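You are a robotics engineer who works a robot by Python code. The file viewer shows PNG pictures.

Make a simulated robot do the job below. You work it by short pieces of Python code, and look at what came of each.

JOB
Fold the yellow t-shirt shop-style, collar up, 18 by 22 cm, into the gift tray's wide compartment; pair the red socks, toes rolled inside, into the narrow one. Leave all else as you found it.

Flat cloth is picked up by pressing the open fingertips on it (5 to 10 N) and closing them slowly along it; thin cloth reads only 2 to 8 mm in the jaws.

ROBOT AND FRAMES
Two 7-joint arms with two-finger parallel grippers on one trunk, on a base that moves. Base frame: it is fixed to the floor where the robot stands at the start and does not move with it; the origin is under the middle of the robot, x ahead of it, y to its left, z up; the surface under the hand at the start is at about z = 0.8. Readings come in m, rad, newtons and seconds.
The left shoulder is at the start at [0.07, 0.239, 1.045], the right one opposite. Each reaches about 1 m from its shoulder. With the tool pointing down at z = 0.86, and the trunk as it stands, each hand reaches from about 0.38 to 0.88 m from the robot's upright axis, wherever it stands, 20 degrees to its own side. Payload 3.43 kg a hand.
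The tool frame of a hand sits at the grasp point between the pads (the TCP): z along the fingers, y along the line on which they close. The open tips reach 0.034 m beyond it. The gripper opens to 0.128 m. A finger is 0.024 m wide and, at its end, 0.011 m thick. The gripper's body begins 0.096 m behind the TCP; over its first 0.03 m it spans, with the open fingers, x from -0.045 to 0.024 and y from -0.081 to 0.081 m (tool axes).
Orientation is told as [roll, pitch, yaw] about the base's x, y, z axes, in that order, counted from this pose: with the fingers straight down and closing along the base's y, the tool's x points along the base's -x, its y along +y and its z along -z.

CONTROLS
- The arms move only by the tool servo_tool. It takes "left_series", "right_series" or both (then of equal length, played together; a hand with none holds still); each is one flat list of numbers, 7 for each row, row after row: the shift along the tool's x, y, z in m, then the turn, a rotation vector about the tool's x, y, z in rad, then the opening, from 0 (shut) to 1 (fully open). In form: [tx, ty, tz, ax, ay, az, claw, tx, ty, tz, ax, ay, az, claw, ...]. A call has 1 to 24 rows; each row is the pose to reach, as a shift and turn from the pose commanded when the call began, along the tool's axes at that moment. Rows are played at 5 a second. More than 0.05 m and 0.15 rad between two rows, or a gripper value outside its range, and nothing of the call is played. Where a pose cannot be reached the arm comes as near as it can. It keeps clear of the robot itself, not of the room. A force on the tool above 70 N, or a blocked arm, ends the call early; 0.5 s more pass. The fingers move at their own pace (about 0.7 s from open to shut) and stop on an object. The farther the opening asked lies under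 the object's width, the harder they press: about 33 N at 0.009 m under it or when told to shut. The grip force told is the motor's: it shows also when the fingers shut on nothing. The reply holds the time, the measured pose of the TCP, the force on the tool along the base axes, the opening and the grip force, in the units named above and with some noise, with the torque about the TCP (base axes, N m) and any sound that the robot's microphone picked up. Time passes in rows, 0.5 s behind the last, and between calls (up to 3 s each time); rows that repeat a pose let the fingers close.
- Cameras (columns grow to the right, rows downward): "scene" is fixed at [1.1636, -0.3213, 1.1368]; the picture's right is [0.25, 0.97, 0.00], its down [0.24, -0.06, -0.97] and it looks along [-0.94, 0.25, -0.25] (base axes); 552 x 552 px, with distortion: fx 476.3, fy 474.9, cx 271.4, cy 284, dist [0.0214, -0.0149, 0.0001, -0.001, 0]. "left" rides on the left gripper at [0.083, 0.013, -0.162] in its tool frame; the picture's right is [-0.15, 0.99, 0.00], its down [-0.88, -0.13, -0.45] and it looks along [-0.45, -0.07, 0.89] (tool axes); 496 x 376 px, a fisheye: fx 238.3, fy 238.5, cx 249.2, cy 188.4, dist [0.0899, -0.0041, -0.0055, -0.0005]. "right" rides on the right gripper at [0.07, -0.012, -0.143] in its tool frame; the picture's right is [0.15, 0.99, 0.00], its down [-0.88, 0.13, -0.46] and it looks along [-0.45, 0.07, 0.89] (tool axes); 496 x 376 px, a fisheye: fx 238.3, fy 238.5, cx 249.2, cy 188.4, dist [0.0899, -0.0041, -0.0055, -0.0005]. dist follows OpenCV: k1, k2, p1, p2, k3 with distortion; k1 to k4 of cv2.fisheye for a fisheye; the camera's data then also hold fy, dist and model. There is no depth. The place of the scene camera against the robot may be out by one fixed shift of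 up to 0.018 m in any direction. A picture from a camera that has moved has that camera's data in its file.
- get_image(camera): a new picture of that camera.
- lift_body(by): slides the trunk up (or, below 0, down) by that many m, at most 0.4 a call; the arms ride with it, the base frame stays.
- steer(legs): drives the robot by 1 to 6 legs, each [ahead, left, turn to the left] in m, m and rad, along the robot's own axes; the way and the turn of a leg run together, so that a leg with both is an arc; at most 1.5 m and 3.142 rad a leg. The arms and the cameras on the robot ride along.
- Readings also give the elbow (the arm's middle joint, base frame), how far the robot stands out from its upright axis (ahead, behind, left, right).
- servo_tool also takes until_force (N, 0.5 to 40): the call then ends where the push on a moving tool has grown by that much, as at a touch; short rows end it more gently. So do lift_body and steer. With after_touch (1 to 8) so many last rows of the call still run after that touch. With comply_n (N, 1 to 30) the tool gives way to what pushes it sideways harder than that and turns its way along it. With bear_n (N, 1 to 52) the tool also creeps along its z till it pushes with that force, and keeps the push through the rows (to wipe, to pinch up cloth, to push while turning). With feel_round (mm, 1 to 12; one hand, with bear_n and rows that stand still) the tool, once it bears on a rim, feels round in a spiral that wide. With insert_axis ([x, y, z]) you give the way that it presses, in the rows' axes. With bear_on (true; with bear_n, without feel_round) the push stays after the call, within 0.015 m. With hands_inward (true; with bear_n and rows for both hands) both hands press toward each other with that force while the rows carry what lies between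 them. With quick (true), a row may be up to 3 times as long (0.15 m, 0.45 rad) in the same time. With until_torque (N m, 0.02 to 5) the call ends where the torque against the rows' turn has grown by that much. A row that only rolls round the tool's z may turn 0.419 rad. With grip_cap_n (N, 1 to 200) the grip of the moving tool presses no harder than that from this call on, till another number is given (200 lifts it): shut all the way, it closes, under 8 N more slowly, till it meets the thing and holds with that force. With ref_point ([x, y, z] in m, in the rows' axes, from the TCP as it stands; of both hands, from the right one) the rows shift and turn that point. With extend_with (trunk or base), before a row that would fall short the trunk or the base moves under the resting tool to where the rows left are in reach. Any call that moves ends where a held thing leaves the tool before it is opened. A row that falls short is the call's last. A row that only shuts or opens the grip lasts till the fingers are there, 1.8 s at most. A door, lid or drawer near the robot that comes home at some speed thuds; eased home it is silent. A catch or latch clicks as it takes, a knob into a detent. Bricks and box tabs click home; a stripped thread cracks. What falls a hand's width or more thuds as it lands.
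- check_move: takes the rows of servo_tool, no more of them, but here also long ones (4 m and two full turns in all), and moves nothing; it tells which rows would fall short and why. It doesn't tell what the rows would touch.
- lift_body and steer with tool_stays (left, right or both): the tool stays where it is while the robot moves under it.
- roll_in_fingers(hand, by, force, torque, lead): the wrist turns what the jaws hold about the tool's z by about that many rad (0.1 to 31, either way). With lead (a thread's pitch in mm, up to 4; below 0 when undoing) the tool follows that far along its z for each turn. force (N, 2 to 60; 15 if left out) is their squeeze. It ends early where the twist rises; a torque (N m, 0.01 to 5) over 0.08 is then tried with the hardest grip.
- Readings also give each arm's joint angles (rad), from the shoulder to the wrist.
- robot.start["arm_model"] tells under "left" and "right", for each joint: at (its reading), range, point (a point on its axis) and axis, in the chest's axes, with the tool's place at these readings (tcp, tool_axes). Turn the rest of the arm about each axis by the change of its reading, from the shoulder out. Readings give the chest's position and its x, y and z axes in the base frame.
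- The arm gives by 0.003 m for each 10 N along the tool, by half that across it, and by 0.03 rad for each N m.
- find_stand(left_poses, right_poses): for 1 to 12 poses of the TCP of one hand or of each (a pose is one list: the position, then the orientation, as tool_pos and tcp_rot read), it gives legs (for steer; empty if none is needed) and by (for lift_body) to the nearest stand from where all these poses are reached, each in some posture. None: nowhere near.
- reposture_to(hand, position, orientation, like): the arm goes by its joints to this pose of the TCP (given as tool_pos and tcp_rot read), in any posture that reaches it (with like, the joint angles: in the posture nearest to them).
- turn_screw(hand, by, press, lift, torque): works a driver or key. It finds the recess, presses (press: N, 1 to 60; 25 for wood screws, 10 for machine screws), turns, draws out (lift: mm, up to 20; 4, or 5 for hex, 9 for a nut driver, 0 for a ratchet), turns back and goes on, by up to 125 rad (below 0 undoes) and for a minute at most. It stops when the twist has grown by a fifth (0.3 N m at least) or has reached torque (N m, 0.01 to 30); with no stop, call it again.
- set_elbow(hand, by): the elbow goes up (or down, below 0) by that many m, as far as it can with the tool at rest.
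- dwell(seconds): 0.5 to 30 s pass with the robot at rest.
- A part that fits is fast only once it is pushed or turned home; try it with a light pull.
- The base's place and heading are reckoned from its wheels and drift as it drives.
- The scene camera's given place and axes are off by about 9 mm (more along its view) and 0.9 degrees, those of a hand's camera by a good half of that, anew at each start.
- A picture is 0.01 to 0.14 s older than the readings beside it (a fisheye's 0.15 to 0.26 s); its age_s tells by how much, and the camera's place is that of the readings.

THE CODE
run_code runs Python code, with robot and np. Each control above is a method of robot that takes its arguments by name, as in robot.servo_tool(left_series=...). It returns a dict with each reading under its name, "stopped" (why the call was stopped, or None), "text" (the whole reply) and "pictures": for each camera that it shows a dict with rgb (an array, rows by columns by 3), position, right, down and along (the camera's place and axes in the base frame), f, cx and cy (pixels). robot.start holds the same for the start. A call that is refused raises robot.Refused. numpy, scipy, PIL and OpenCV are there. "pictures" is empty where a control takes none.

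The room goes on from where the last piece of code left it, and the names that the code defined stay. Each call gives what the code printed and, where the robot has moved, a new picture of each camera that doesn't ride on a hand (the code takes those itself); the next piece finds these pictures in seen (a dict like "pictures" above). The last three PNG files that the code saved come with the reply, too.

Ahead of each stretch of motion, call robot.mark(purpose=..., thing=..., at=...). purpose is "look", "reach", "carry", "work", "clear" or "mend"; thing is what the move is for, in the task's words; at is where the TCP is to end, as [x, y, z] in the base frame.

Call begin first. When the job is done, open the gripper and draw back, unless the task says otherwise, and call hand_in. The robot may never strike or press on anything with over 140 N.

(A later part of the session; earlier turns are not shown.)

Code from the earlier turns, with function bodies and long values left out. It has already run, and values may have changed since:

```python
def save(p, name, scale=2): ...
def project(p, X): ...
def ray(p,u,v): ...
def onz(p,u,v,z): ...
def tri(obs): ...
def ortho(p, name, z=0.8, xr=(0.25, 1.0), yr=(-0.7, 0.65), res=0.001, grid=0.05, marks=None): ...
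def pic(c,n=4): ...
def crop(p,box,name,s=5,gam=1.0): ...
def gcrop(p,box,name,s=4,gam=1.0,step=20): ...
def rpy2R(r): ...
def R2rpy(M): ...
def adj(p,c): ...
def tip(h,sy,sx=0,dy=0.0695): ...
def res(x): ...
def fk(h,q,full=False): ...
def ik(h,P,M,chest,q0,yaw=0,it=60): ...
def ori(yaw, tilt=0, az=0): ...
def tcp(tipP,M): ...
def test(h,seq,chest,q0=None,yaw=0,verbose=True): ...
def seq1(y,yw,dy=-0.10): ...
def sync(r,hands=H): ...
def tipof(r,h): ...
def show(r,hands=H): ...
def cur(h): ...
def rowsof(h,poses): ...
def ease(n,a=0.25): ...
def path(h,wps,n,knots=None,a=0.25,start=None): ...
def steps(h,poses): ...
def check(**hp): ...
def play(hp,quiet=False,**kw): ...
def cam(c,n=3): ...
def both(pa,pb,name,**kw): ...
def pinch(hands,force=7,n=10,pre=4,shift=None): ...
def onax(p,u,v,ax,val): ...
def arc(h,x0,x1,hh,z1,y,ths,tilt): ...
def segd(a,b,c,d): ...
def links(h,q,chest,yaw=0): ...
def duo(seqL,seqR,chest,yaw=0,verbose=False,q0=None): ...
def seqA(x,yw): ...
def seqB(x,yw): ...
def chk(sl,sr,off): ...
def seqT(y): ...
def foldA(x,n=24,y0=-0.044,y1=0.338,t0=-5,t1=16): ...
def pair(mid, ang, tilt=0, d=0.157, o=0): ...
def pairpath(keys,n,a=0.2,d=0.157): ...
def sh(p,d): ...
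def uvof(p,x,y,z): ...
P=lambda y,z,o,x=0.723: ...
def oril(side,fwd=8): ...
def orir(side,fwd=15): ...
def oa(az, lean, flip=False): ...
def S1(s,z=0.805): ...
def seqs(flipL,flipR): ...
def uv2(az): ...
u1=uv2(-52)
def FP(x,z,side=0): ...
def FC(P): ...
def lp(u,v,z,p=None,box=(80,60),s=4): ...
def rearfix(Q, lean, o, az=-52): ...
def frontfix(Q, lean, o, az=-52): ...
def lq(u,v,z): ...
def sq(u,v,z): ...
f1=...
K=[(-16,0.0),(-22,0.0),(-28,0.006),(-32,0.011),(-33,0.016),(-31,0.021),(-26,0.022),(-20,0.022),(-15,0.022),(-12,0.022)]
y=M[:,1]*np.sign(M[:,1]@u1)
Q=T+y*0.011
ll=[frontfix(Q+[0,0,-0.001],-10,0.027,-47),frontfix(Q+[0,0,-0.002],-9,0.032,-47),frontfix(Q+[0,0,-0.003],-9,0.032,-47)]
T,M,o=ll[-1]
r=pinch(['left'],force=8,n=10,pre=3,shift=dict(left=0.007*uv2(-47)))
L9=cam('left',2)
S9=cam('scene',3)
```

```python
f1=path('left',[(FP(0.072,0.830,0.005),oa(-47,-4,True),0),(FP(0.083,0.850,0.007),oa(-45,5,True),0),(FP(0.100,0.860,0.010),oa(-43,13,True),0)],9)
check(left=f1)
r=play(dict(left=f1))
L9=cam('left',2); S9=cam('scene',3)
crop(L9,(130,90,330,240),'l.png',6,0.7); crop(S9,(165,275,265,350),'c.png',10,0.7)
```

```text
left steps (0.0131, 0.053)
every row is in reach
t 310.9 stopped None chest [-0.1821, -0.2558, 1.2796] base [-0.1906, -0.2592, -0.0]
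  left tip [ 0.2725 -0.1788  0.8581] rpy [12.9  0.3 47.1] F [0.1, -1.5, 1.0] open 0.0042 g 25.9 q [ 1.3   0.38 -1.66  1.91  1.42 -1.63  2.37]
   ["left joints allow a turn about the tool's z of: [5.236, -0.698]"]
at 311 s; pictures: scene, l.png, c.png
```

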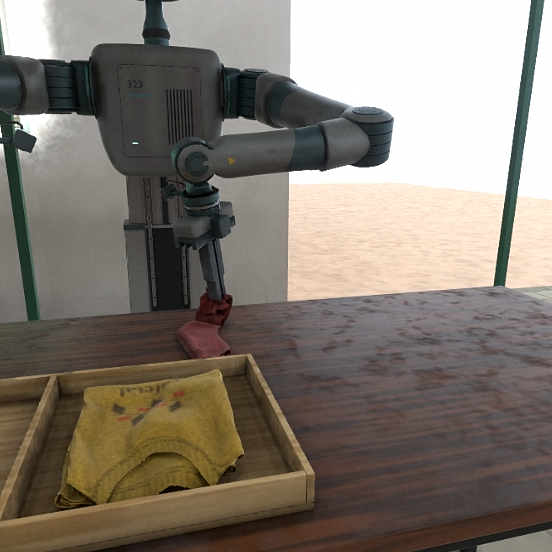

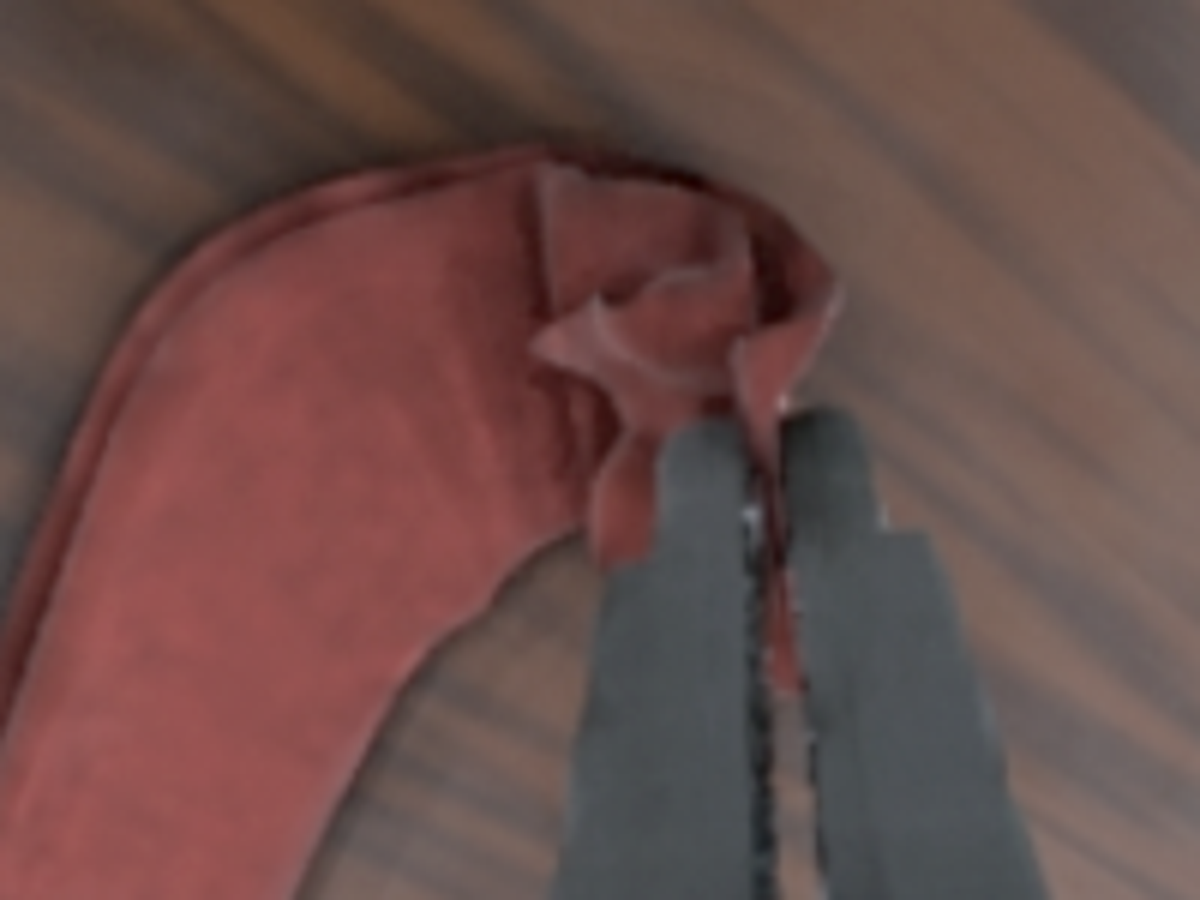

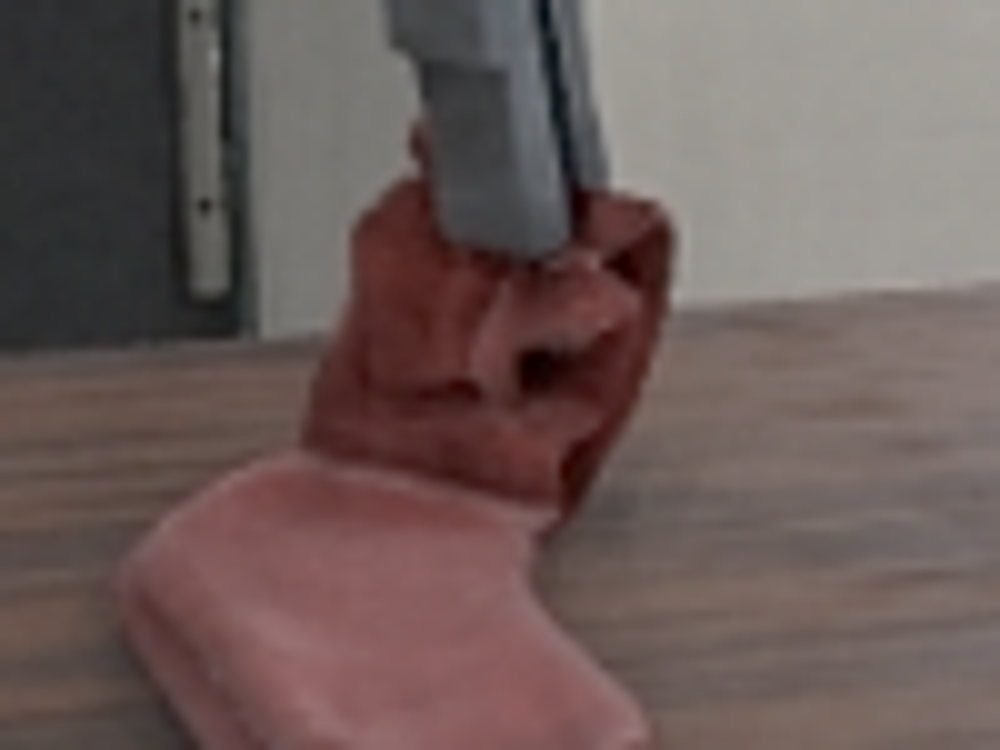

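```python
sync(r)
f1=path('left',[(FP(0.124,0.857,0.015),oa(-39,28,True),0),(FP(0.141,0.846,0.019),oa(-35,36,True),0),(FP(0.151,0.827,0.021),oa(-33,38,True),0)],10)
check(left=f1)
r=play(dict(left=f1))
L9=cam('left',2); S9=cam('scene',3)
crop(L9,(130,90,330,240),'l.png',6,0.7); crop(S9,(160,285,260,360),'c.png',10,0.7)
```

```text
left steps (0.0137, 0.061)
every row is in reach
t 313.4 stopped None chest [-0.1816, -0.2566, 1.2807] base [-0.1906, -0.2592, -0.0]
  left tip [ 0.3117 -0.2118  0.8264] rpy [38.   0.  56.8] F [-0.7, -1.6, 1.5] open 0.0042 g 25.4 q [ 1.31  0.05 -1.83  1.17  1.78 -1.78  2.14]
   ["left joints allow a turn about the tool's z of: [5.061, -0.873]"]
at 314 s; pictures: scene, l.png, c.png
```

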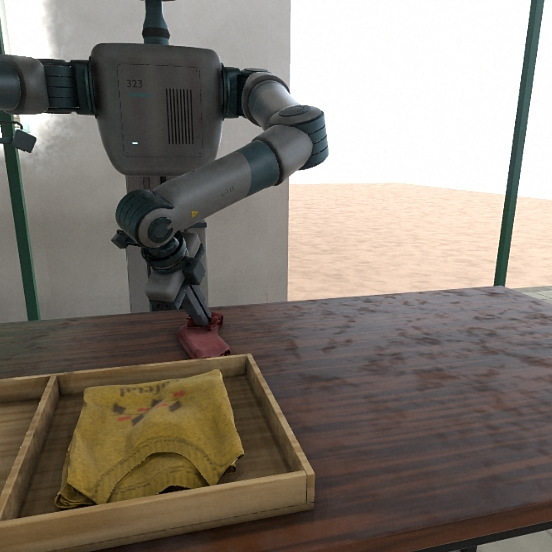

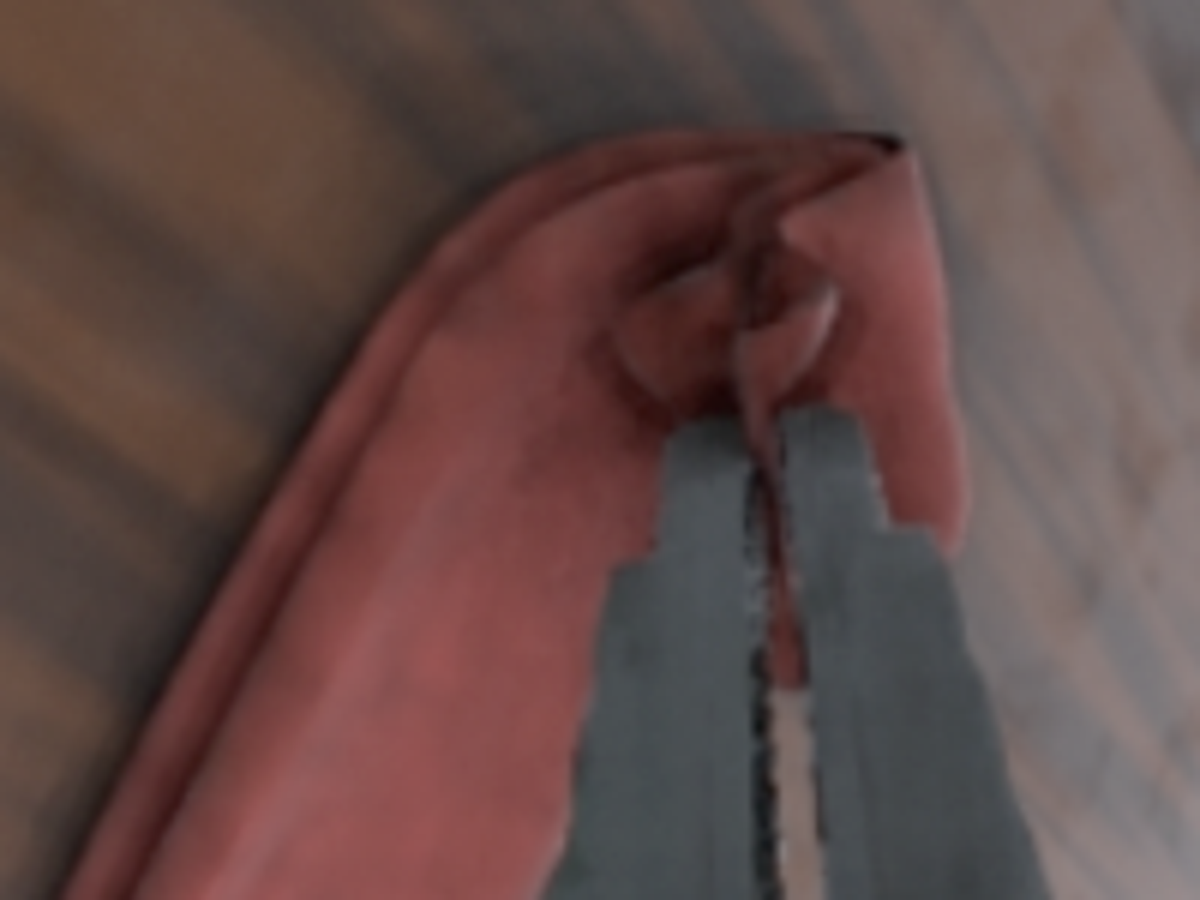

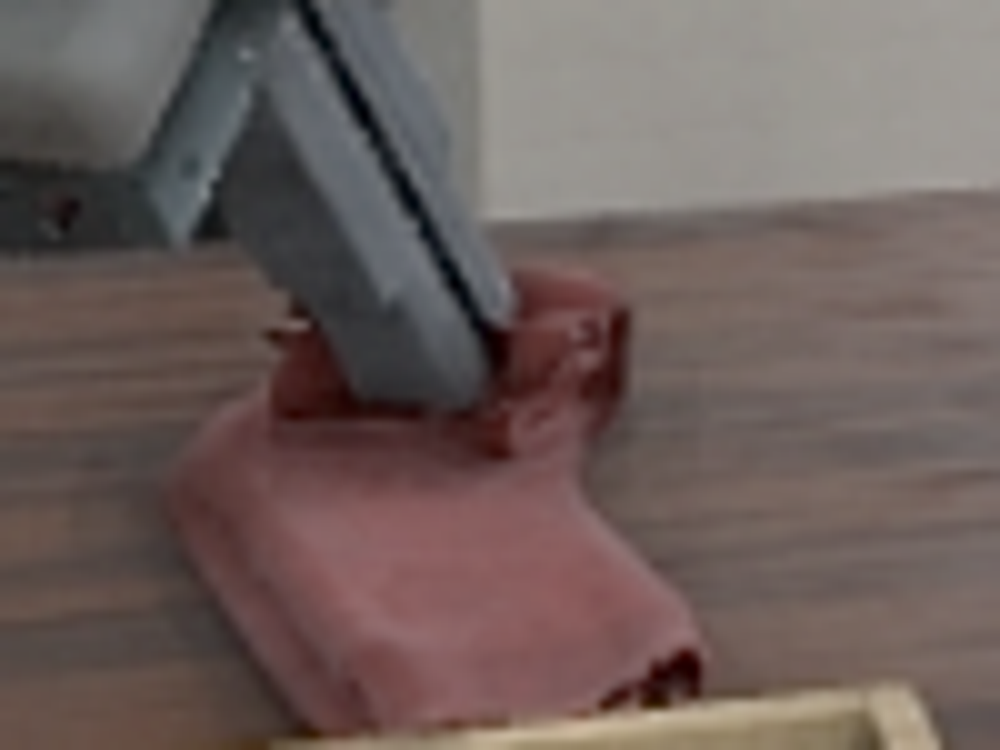

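```python
sync(r)
T,M,o=cur('left'); y=M[:,1]*np.sign(M[:,1]@uv2(-33)); Qf=T+y*0.002; zt=M[:,2]; n2=uv2(-33)
ll=[frontfix(Qf-zt*0.001*i,38,0.004+0.004*i,-33) for i in (1,2,3)]
e=ll[-1]
ll+=path('left',[(e[0]-zt*0.012+n2*0.003,oa(-33,30,True),0.016),(T+n2*0.034+[0,0,0.010],oa(-33,14,True),0.014),(T+n2*0.040+[0,0,0.034],oa(-33,4,True),0.02)],9,start=e,a=0.15)
robot.mark(purpose='clear',thing='red socks',at=np.round(tcp(*ll[-1][:2]),3).tolist())
e=ll[-1]
l2=path('left',[(FP(0.160,0.878,0.02),oa(-35,-4,True),0.035),(FP(0.125,0.876,0.012),oa(-38,-12,True),0.05)],7,start=e,a=0.15)
check(left=ll+l2)
r=play(dict(left=ll+l2))
L9=cam('left',3); S9=cam('scene',3)
crop(L9,(130,60,330,240),'l.png',6,0.7); crop(S9,(160,285,260,360),'c.png',10,0.7)
```

```text
left steps (0.014, 0.074)
every row is in reach
t 317.8 stopped None chest [-0.1824, -0.2553, 1.2799] base [-0.1906, -0.2592, -0.0]
  left tip [ 0.2893 -0.1965  0.8765] rpy [-11.8  -0.1  52.3] F [1.7, -1.5, 1.1] open 0.0503 g 0.1 q [ 1.41  0.51 -1.81  2.2   1.07 -1.31  2.69]
   ["left joints allow a turn about the tool's z of: [6.109, -0.873]"]
at 318 s; pictures: scene, l.png, c.png
```

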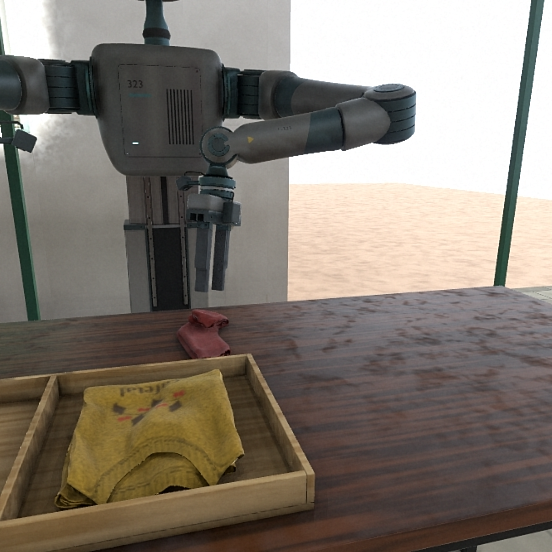

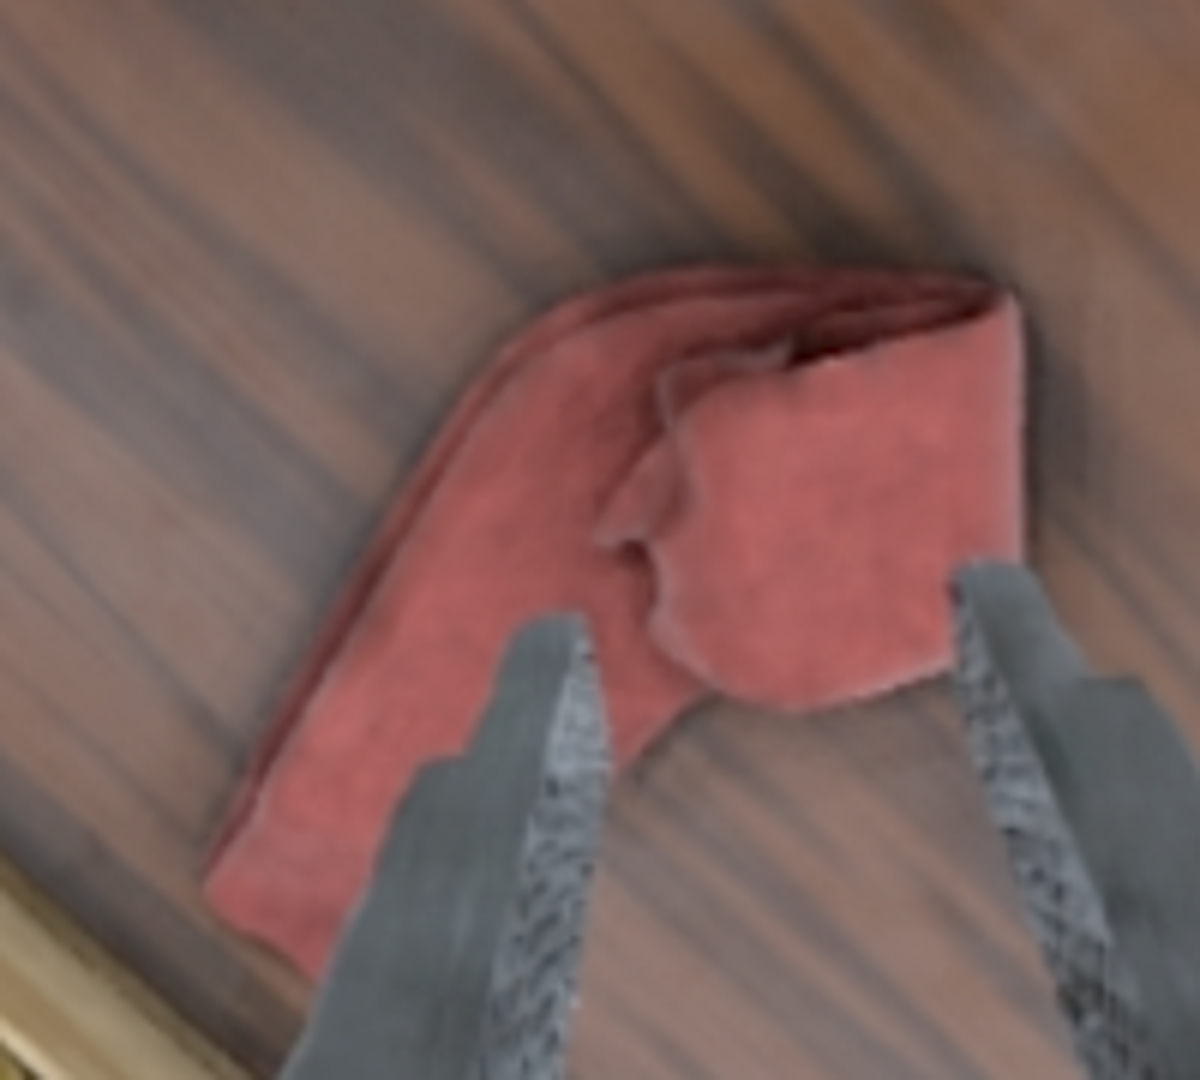

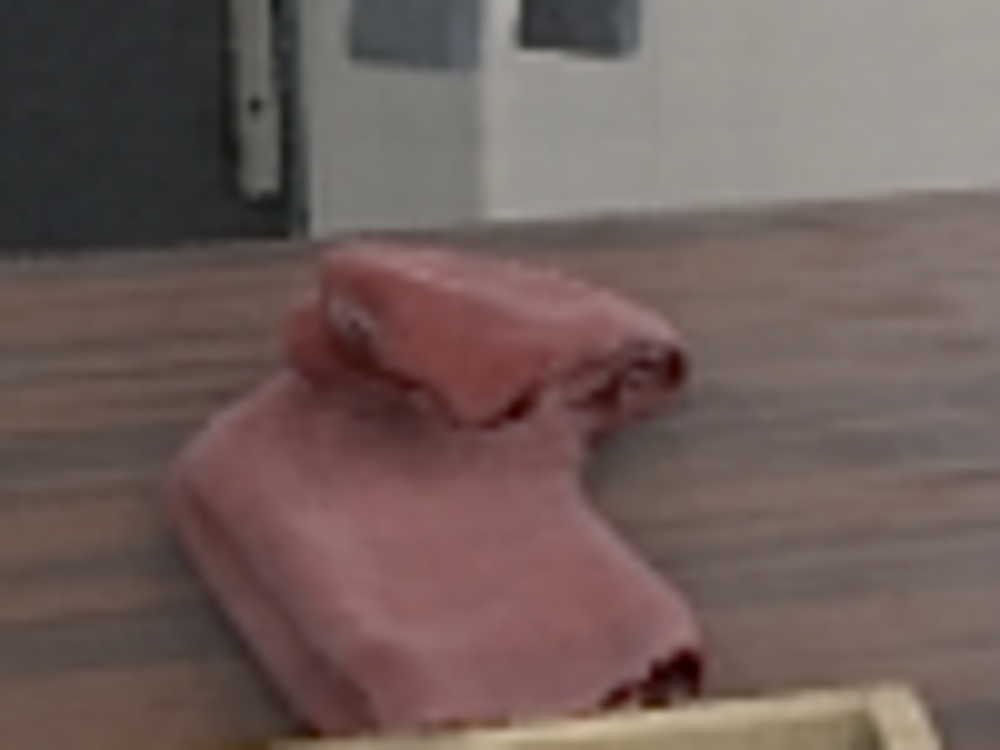

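```python
S9s=sh(S9,[0.006,0.009,0])
def lw(u,v,z): return np.round(onz(L9,130+u/6,60+v/6,z),4)
def sw(u,v,z): return np.round(onz(S9s,160+u/10,285+v/10,z),4)
print('horn',tri([(S9s,160+470/10,285+425/10),(L9,130+598/6,60+542/6)]))
print('rear sole corner',lw(1012,295,0.812),'rear instep',lw(1025,600,0.815), sw(688,365,0.815))
print('front sole',tri([(S9s,160+325/10,285+255/10),(L9,130+672/6,60+415/6)]))
print('front inst',lw(655,630,0.825),lw(790,712,0.825))
print('cuff',lw(205,885,0.811))
ortho(L9,'o.png',z=0.818,xr=(0.20,0.50),yr=(-0.32,-0.08),res=0.0003,grid=0.02)
```

```text
horn (array([ 0.3239, -0.2135,  0.8121]), [array([-6.3,  0.8]), array([6.4, 7.9])])
rear sole corner [ 0.2342 -0.2066  0.812 ] rear instep [ 0.2688 -0.164   0.815 ] [ 0.3078 -0.1573  0.815 ]
front sole (array([ 0.2856, -0.2283,  0.8359]), [array([-2.2,  0.2]), array([2.7, 3.2])])
front inst [ 0.321  -0.2067  0.825 ] [ 0.3135 -0.1783  0.825 ]
cuff [ 0.462 -0.235  0.811]
at 318 s; pictures: o.png
```

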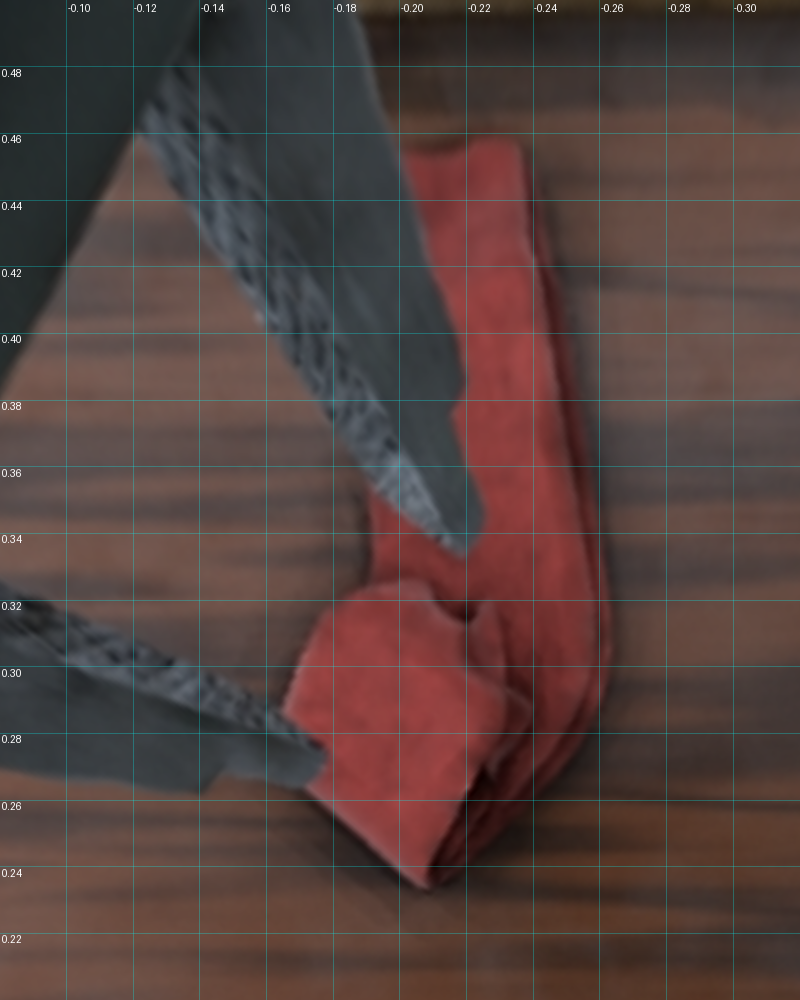

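```python
sync(r)
Q3=np.array([0.2805,-0.199,0.810])
robot.mark(purpose='reach',thing='red socks',at=np.round(tcp(*frontfix(Q3,-8,0.048,-36)[:2]),3).tolist())
ll=path('left',[frontfix(Q3+[0,0,0.038],-8,0.048,-36),frontfix(Q3,-8,0.048,-36)],8)
f3=path('left',[((0.282,-0.200,0.832),oa(-34,-3,True),0),((0.295,-0.204,0.853),oa(-27,6,True),0),((0.315,-0.209,0.863),oa(-17,16,True),0),((0.340,-0.215,0.860),oa(-6,27,True),0),((0.356,-0.219,0.849),oa(1,33,True),0),((0.364,-0.220,0.833),oa(4,34,True),0)],16,start=((0.278,-0.197,0.808),oa(-36,-8,True),0))
check(left=ll+f3)
r=play(dict(left=ll))
L9=cam('left',2); S9=cam('scene',3)
crop(L9,(130,70,330,240),'l.png',6,0.7); crop(S9,(160,285,260,360),'c.png',10,0.7)
```

```text
left steps (0.0237, 0.079)
every row is in reach
t 319.9 stopped None chest [-0.1825, -0.2556, 1.2806] base [-0.1906, -0.2592, -0.0]
  left tip [ 0.2611 -0.1853  0.8062] rpy [-7.9 -0.1 53.9] F [0.7, -0.7, 2.6] open 0.0486 g 0.1 q [ 1.29  0.5  -1.88  2.15  0.98 -1.3   2.72]
   ["left joints allow a turn about the tool's z of: [6.109, -0.873]"]
at 320 s; pictures: scene, l.png, c.png
```

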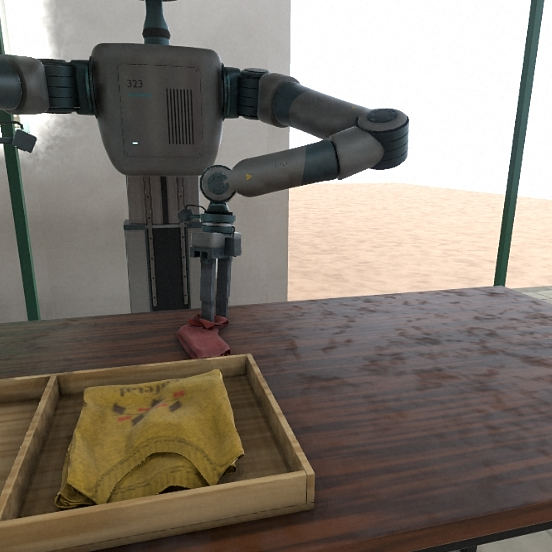

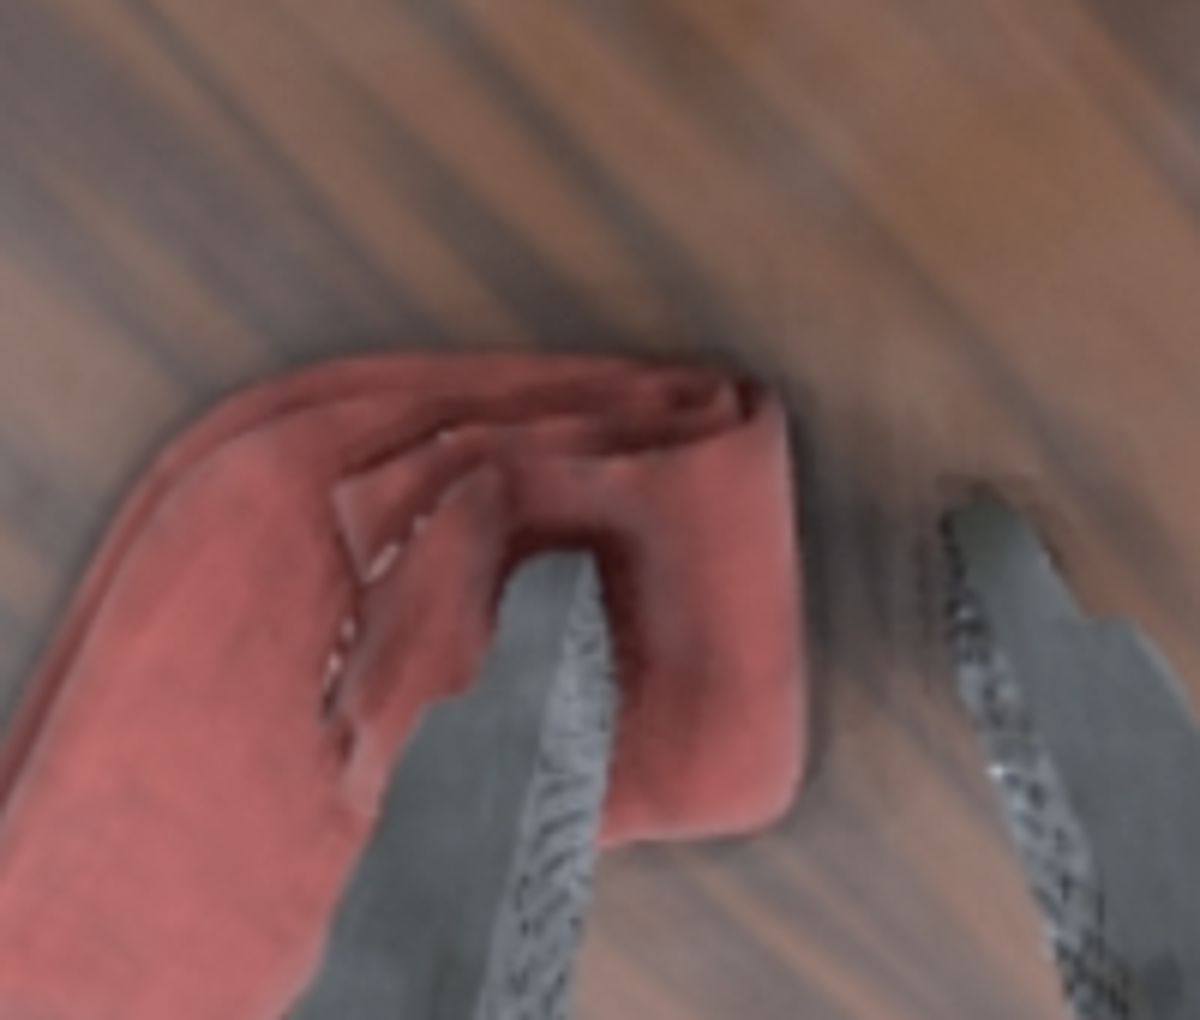

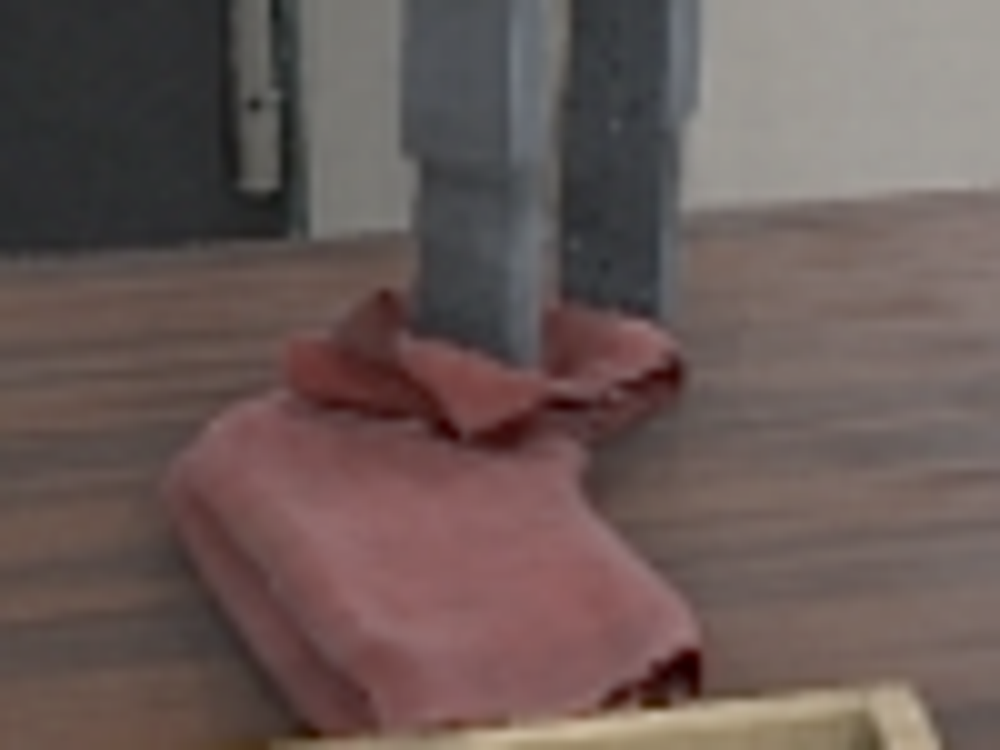

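```python
robot.mark(purpose='work',thing='red socks',at=np.round(tcp((0.364,-0.220,0.833),oa(4,34,True)),3).tolist())
r=pinch(['left'],force=7,n=12,pre=2,shift=dict(left=0.019*uv2(-36)))
f3=path('left',[((0.280,-0.199,0.833),oa(-34,-3,True),0),((0.293,-0.203,0.855),oa(-27,6,True),0),((0.313,-0.209,0.866),oa(-17,16,True),0)],9)
check(left=f3)
if r['left_opening']>0.004: r=play(dict(left=f3))
L9=cam('left',2); S9=cam('scene',3)
crop(L9,(130,70,330,240),'l.png',6,0.7); crop(S9,(160,280,260,360),'c.png',10,0.7)
```

```text
t 323.4 stopped None chest [-0.183, -0.2556, 1.2806] base [-0.1906, -0.2592, -0.0]
  left tip [ 0.2758 -0.1957  0.8072] rpy [-8.   0.  53.9] F [-1.0, -0.2, 6.6] open 0.0068 g 10.8 q [ 1.3   0.47 -1.87  2.1   1.   -1.29  2.69]
   ["left joints allow a turn about the tool's z of: [6.109, -1.047]"]
left steps (0.0166, 0.073)
every row is in reach
t 325.8 stopped None chest [-0.1819, -0.256, 1.2804] base [-0.1906, -0.2592, -0.0]
  left tip [ 0.3136 -0.2095  0.8642] rpy [15.8  0.  73. ] F [0.4, -1.5, 1.2] open 0.0065 g 9.4 q [ 1.39  0.31 -1.74  1.68  1.61 -1.5   2.64]
   ["left joints allow a turn about the tool's z of: [5.585, -0.349]"]
at 326 s; pictures: scene, l.png, c.png
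```

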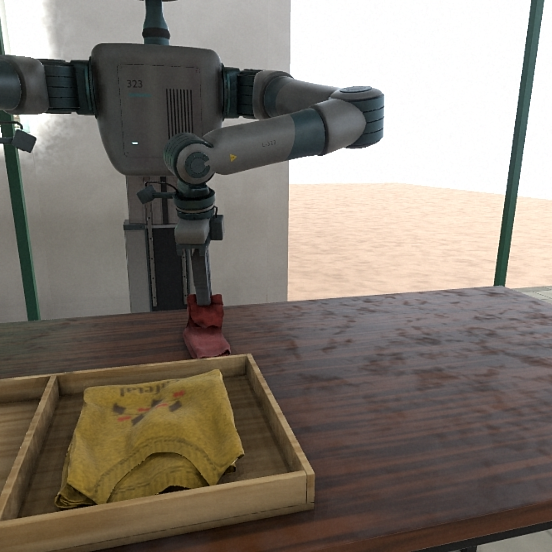

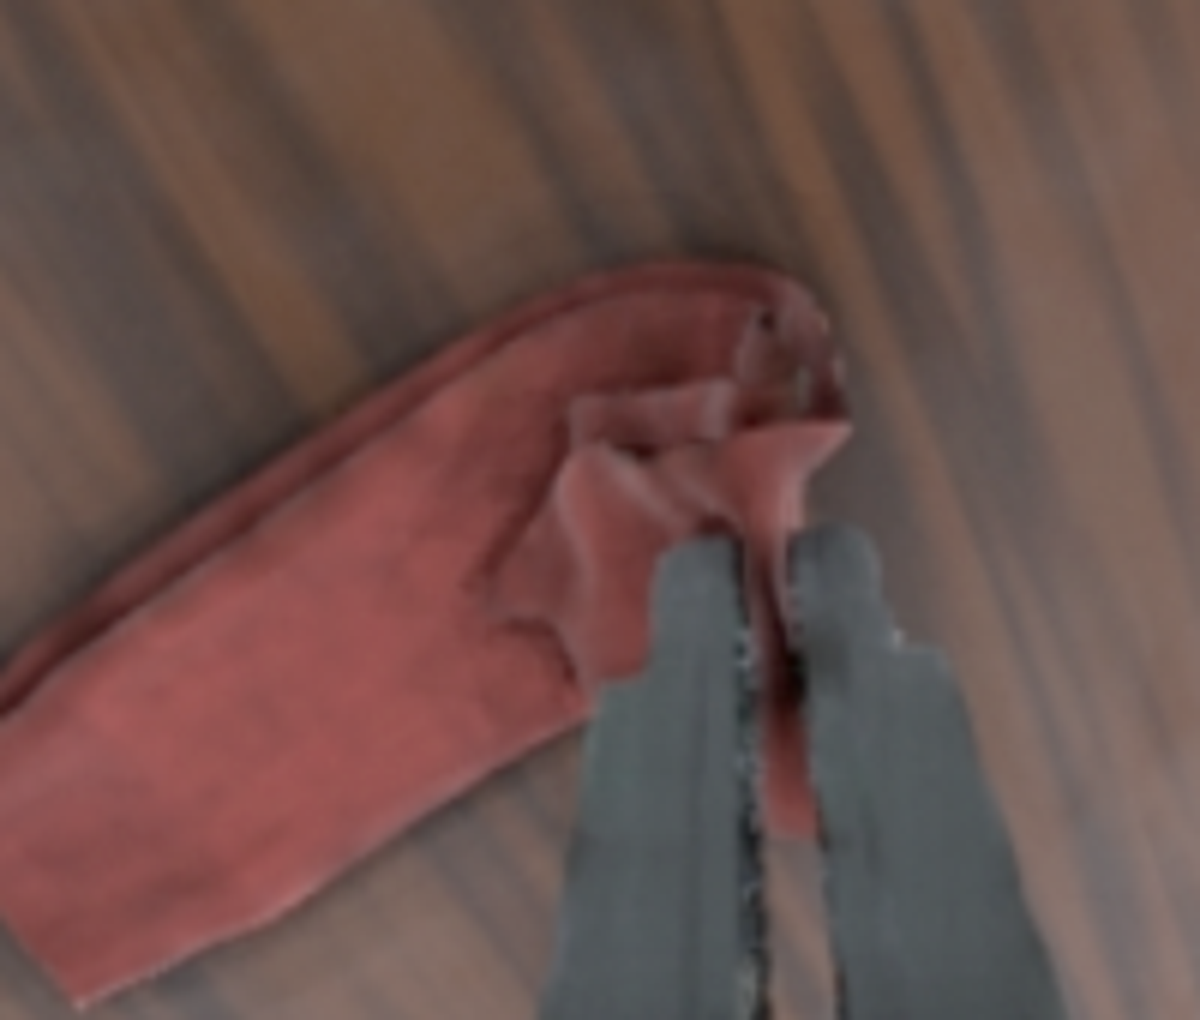

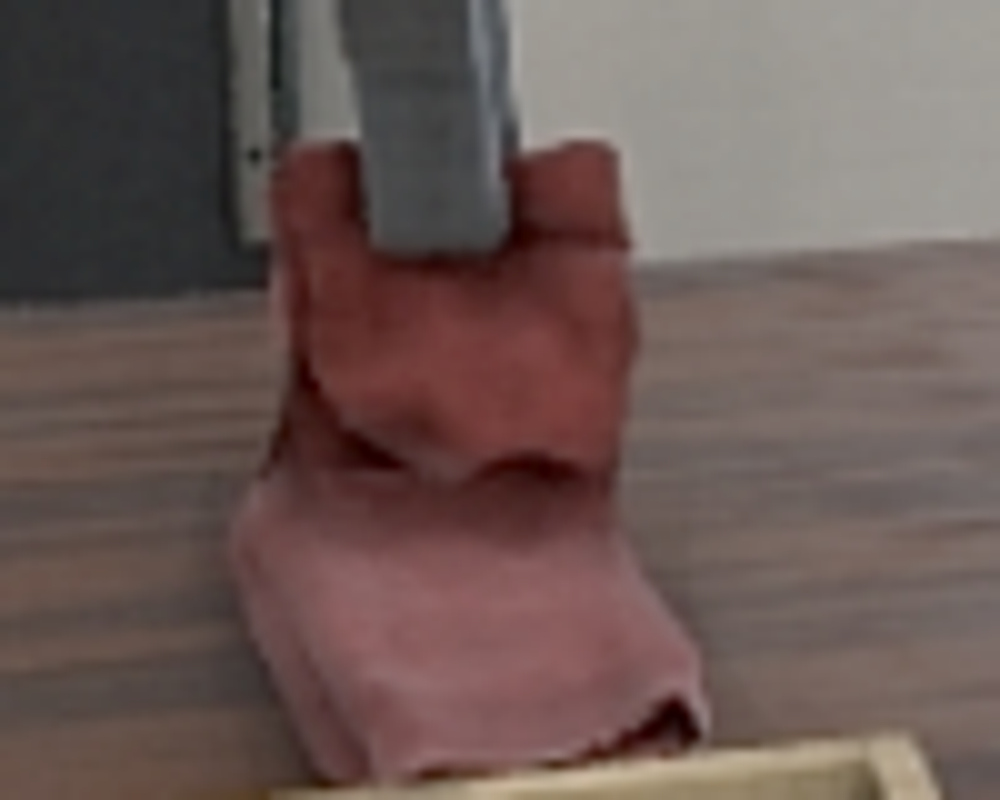

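```python
S9s=sh(S9,[0.006,0.009,0])
print('horn',tri([(S9s,160+455/10,280+482/10),(L9,130+497/6,70+610/6)]))
sync(r)
f3=path('left',[((0.334,-0.214,0.864),oa(-7,28,True),0),((0.346,-0.217,0.854),oa(0,35,True),0)],6)
check(left=f3)
r=play(dict(left=f3))
L9=cam('left',2); S9=cam('scene',3)
crop(L9,(130,70,330,240),'l.png',6,0.7); crop(S9,(160,280,260,360),'c.png',10,0.7)
```

```text
horn (array([ 0.3483, -0.2108,  0.8194]), [array([-1.9,  0.8]), array([1.9, 3.1])])
left steps (0.0105, 0.091)
every row is in reach
t 327.5 stopped None chest [-0.1814, -0.2563, 1.2804] base [-0.1906, -0.2592, -0.0]
  left tip [ 0.3458 -0.2176  0.8537] rpy [35.2  0.  90. ] F [-0.1, -2.5, 2.1] open 0.0063 g 9.1 q [ 1.31  0.2  -1.68  1.16  1.9  -1.67  2.53]
   ["left joints allow a turn about the tool's z of: [5.411, -0.524]"]
at 327 s; pictures: scene, l.png, c.png
```

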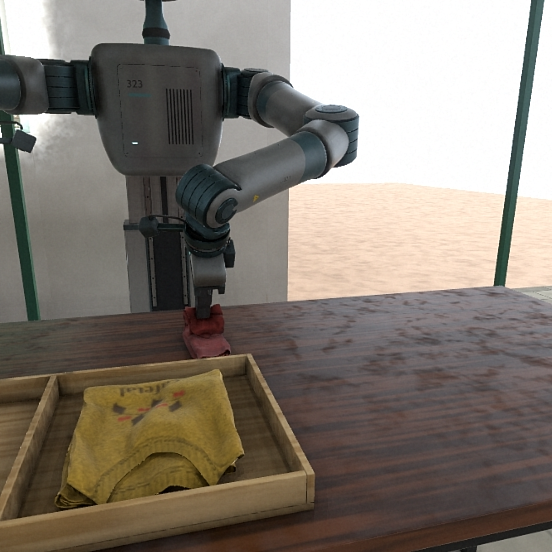

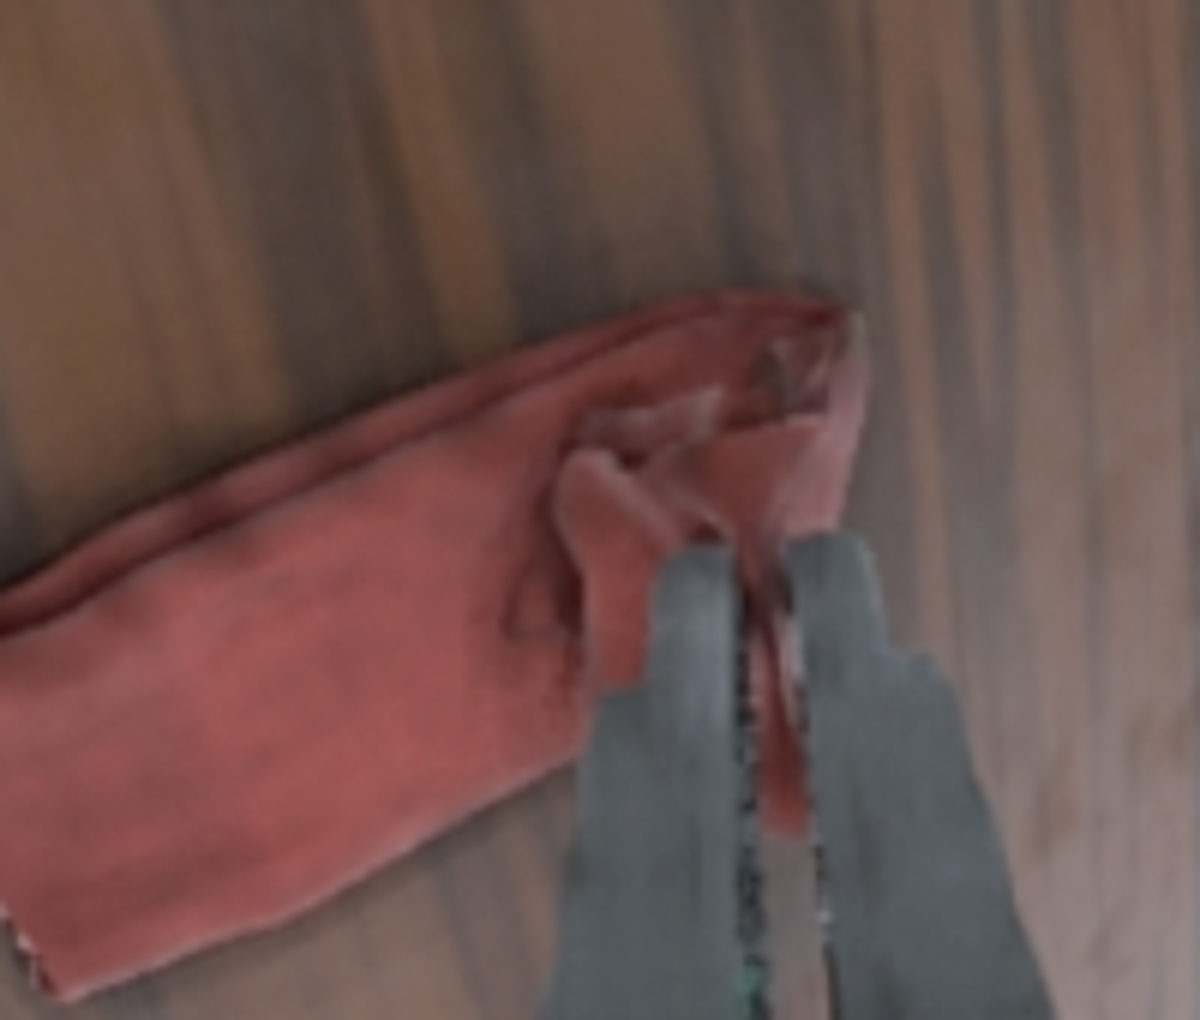

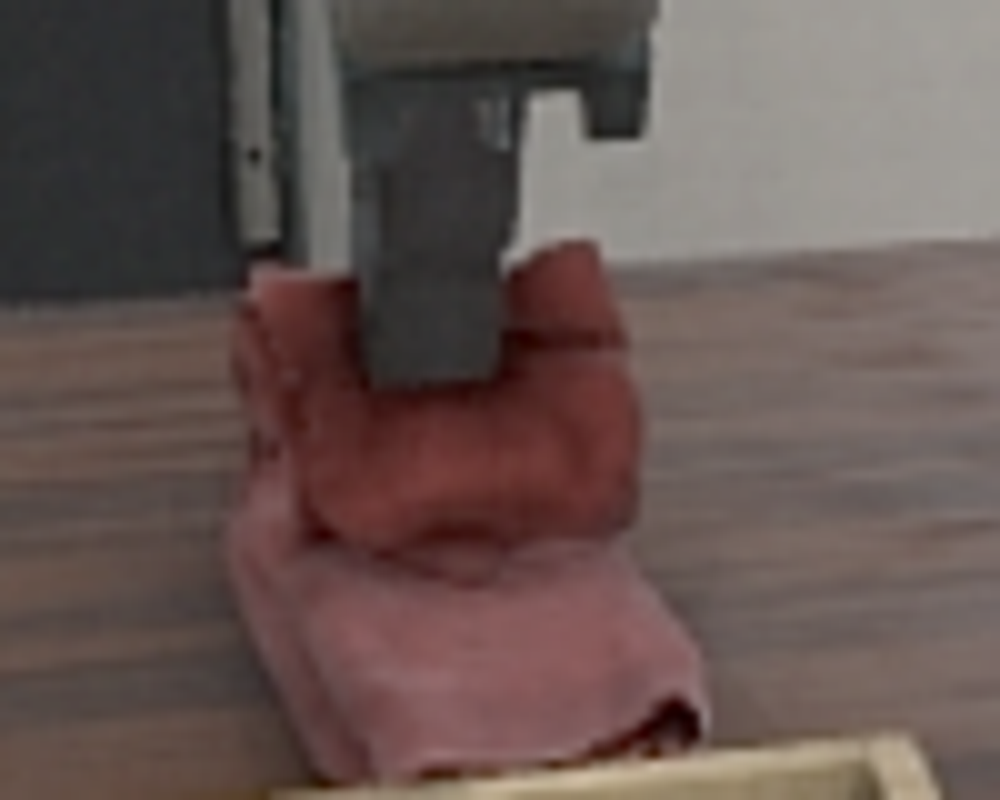

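```python
sync(r)
f3=path('left',[((0.362,-0.218,0.856),oa(2,36,True),0),((0.373,-0.219,0.847),oa(4,36,True),0),((0.377,-0.219,0.832),oa(5,36,True),0)],7)
check(left=f3)
r=play(dict(left=f3))
L9=cam('left',2); S9=cam('scene',3)
crop(L9,(130,70,330,240),'l.png',6,0.7); crop(S9,(160,290,260,370),'c.png',10,0.7)
```

```text
left steps (0.0087, 0.02)
every row is in reach
t 329.8 stopped None chest [-0.1815, -0.2562, 1.2804] base [-0.1906, -0.2592, -0.0]
  left tip [ 0.3776 -0.2183  0.8317] rpy [35.8 -0.1 95.1] F [0.7, -2.1, 2.1] open 0.0063 g 8.9 q [ 1.27  0.14 -1.66  0.94  1.89 -1.68  2.46]
   ["left joints allow a turn about the tool's z of: [5.411, -0.524]"]
at 330 s; pictures: scene, l.png, c.png
```

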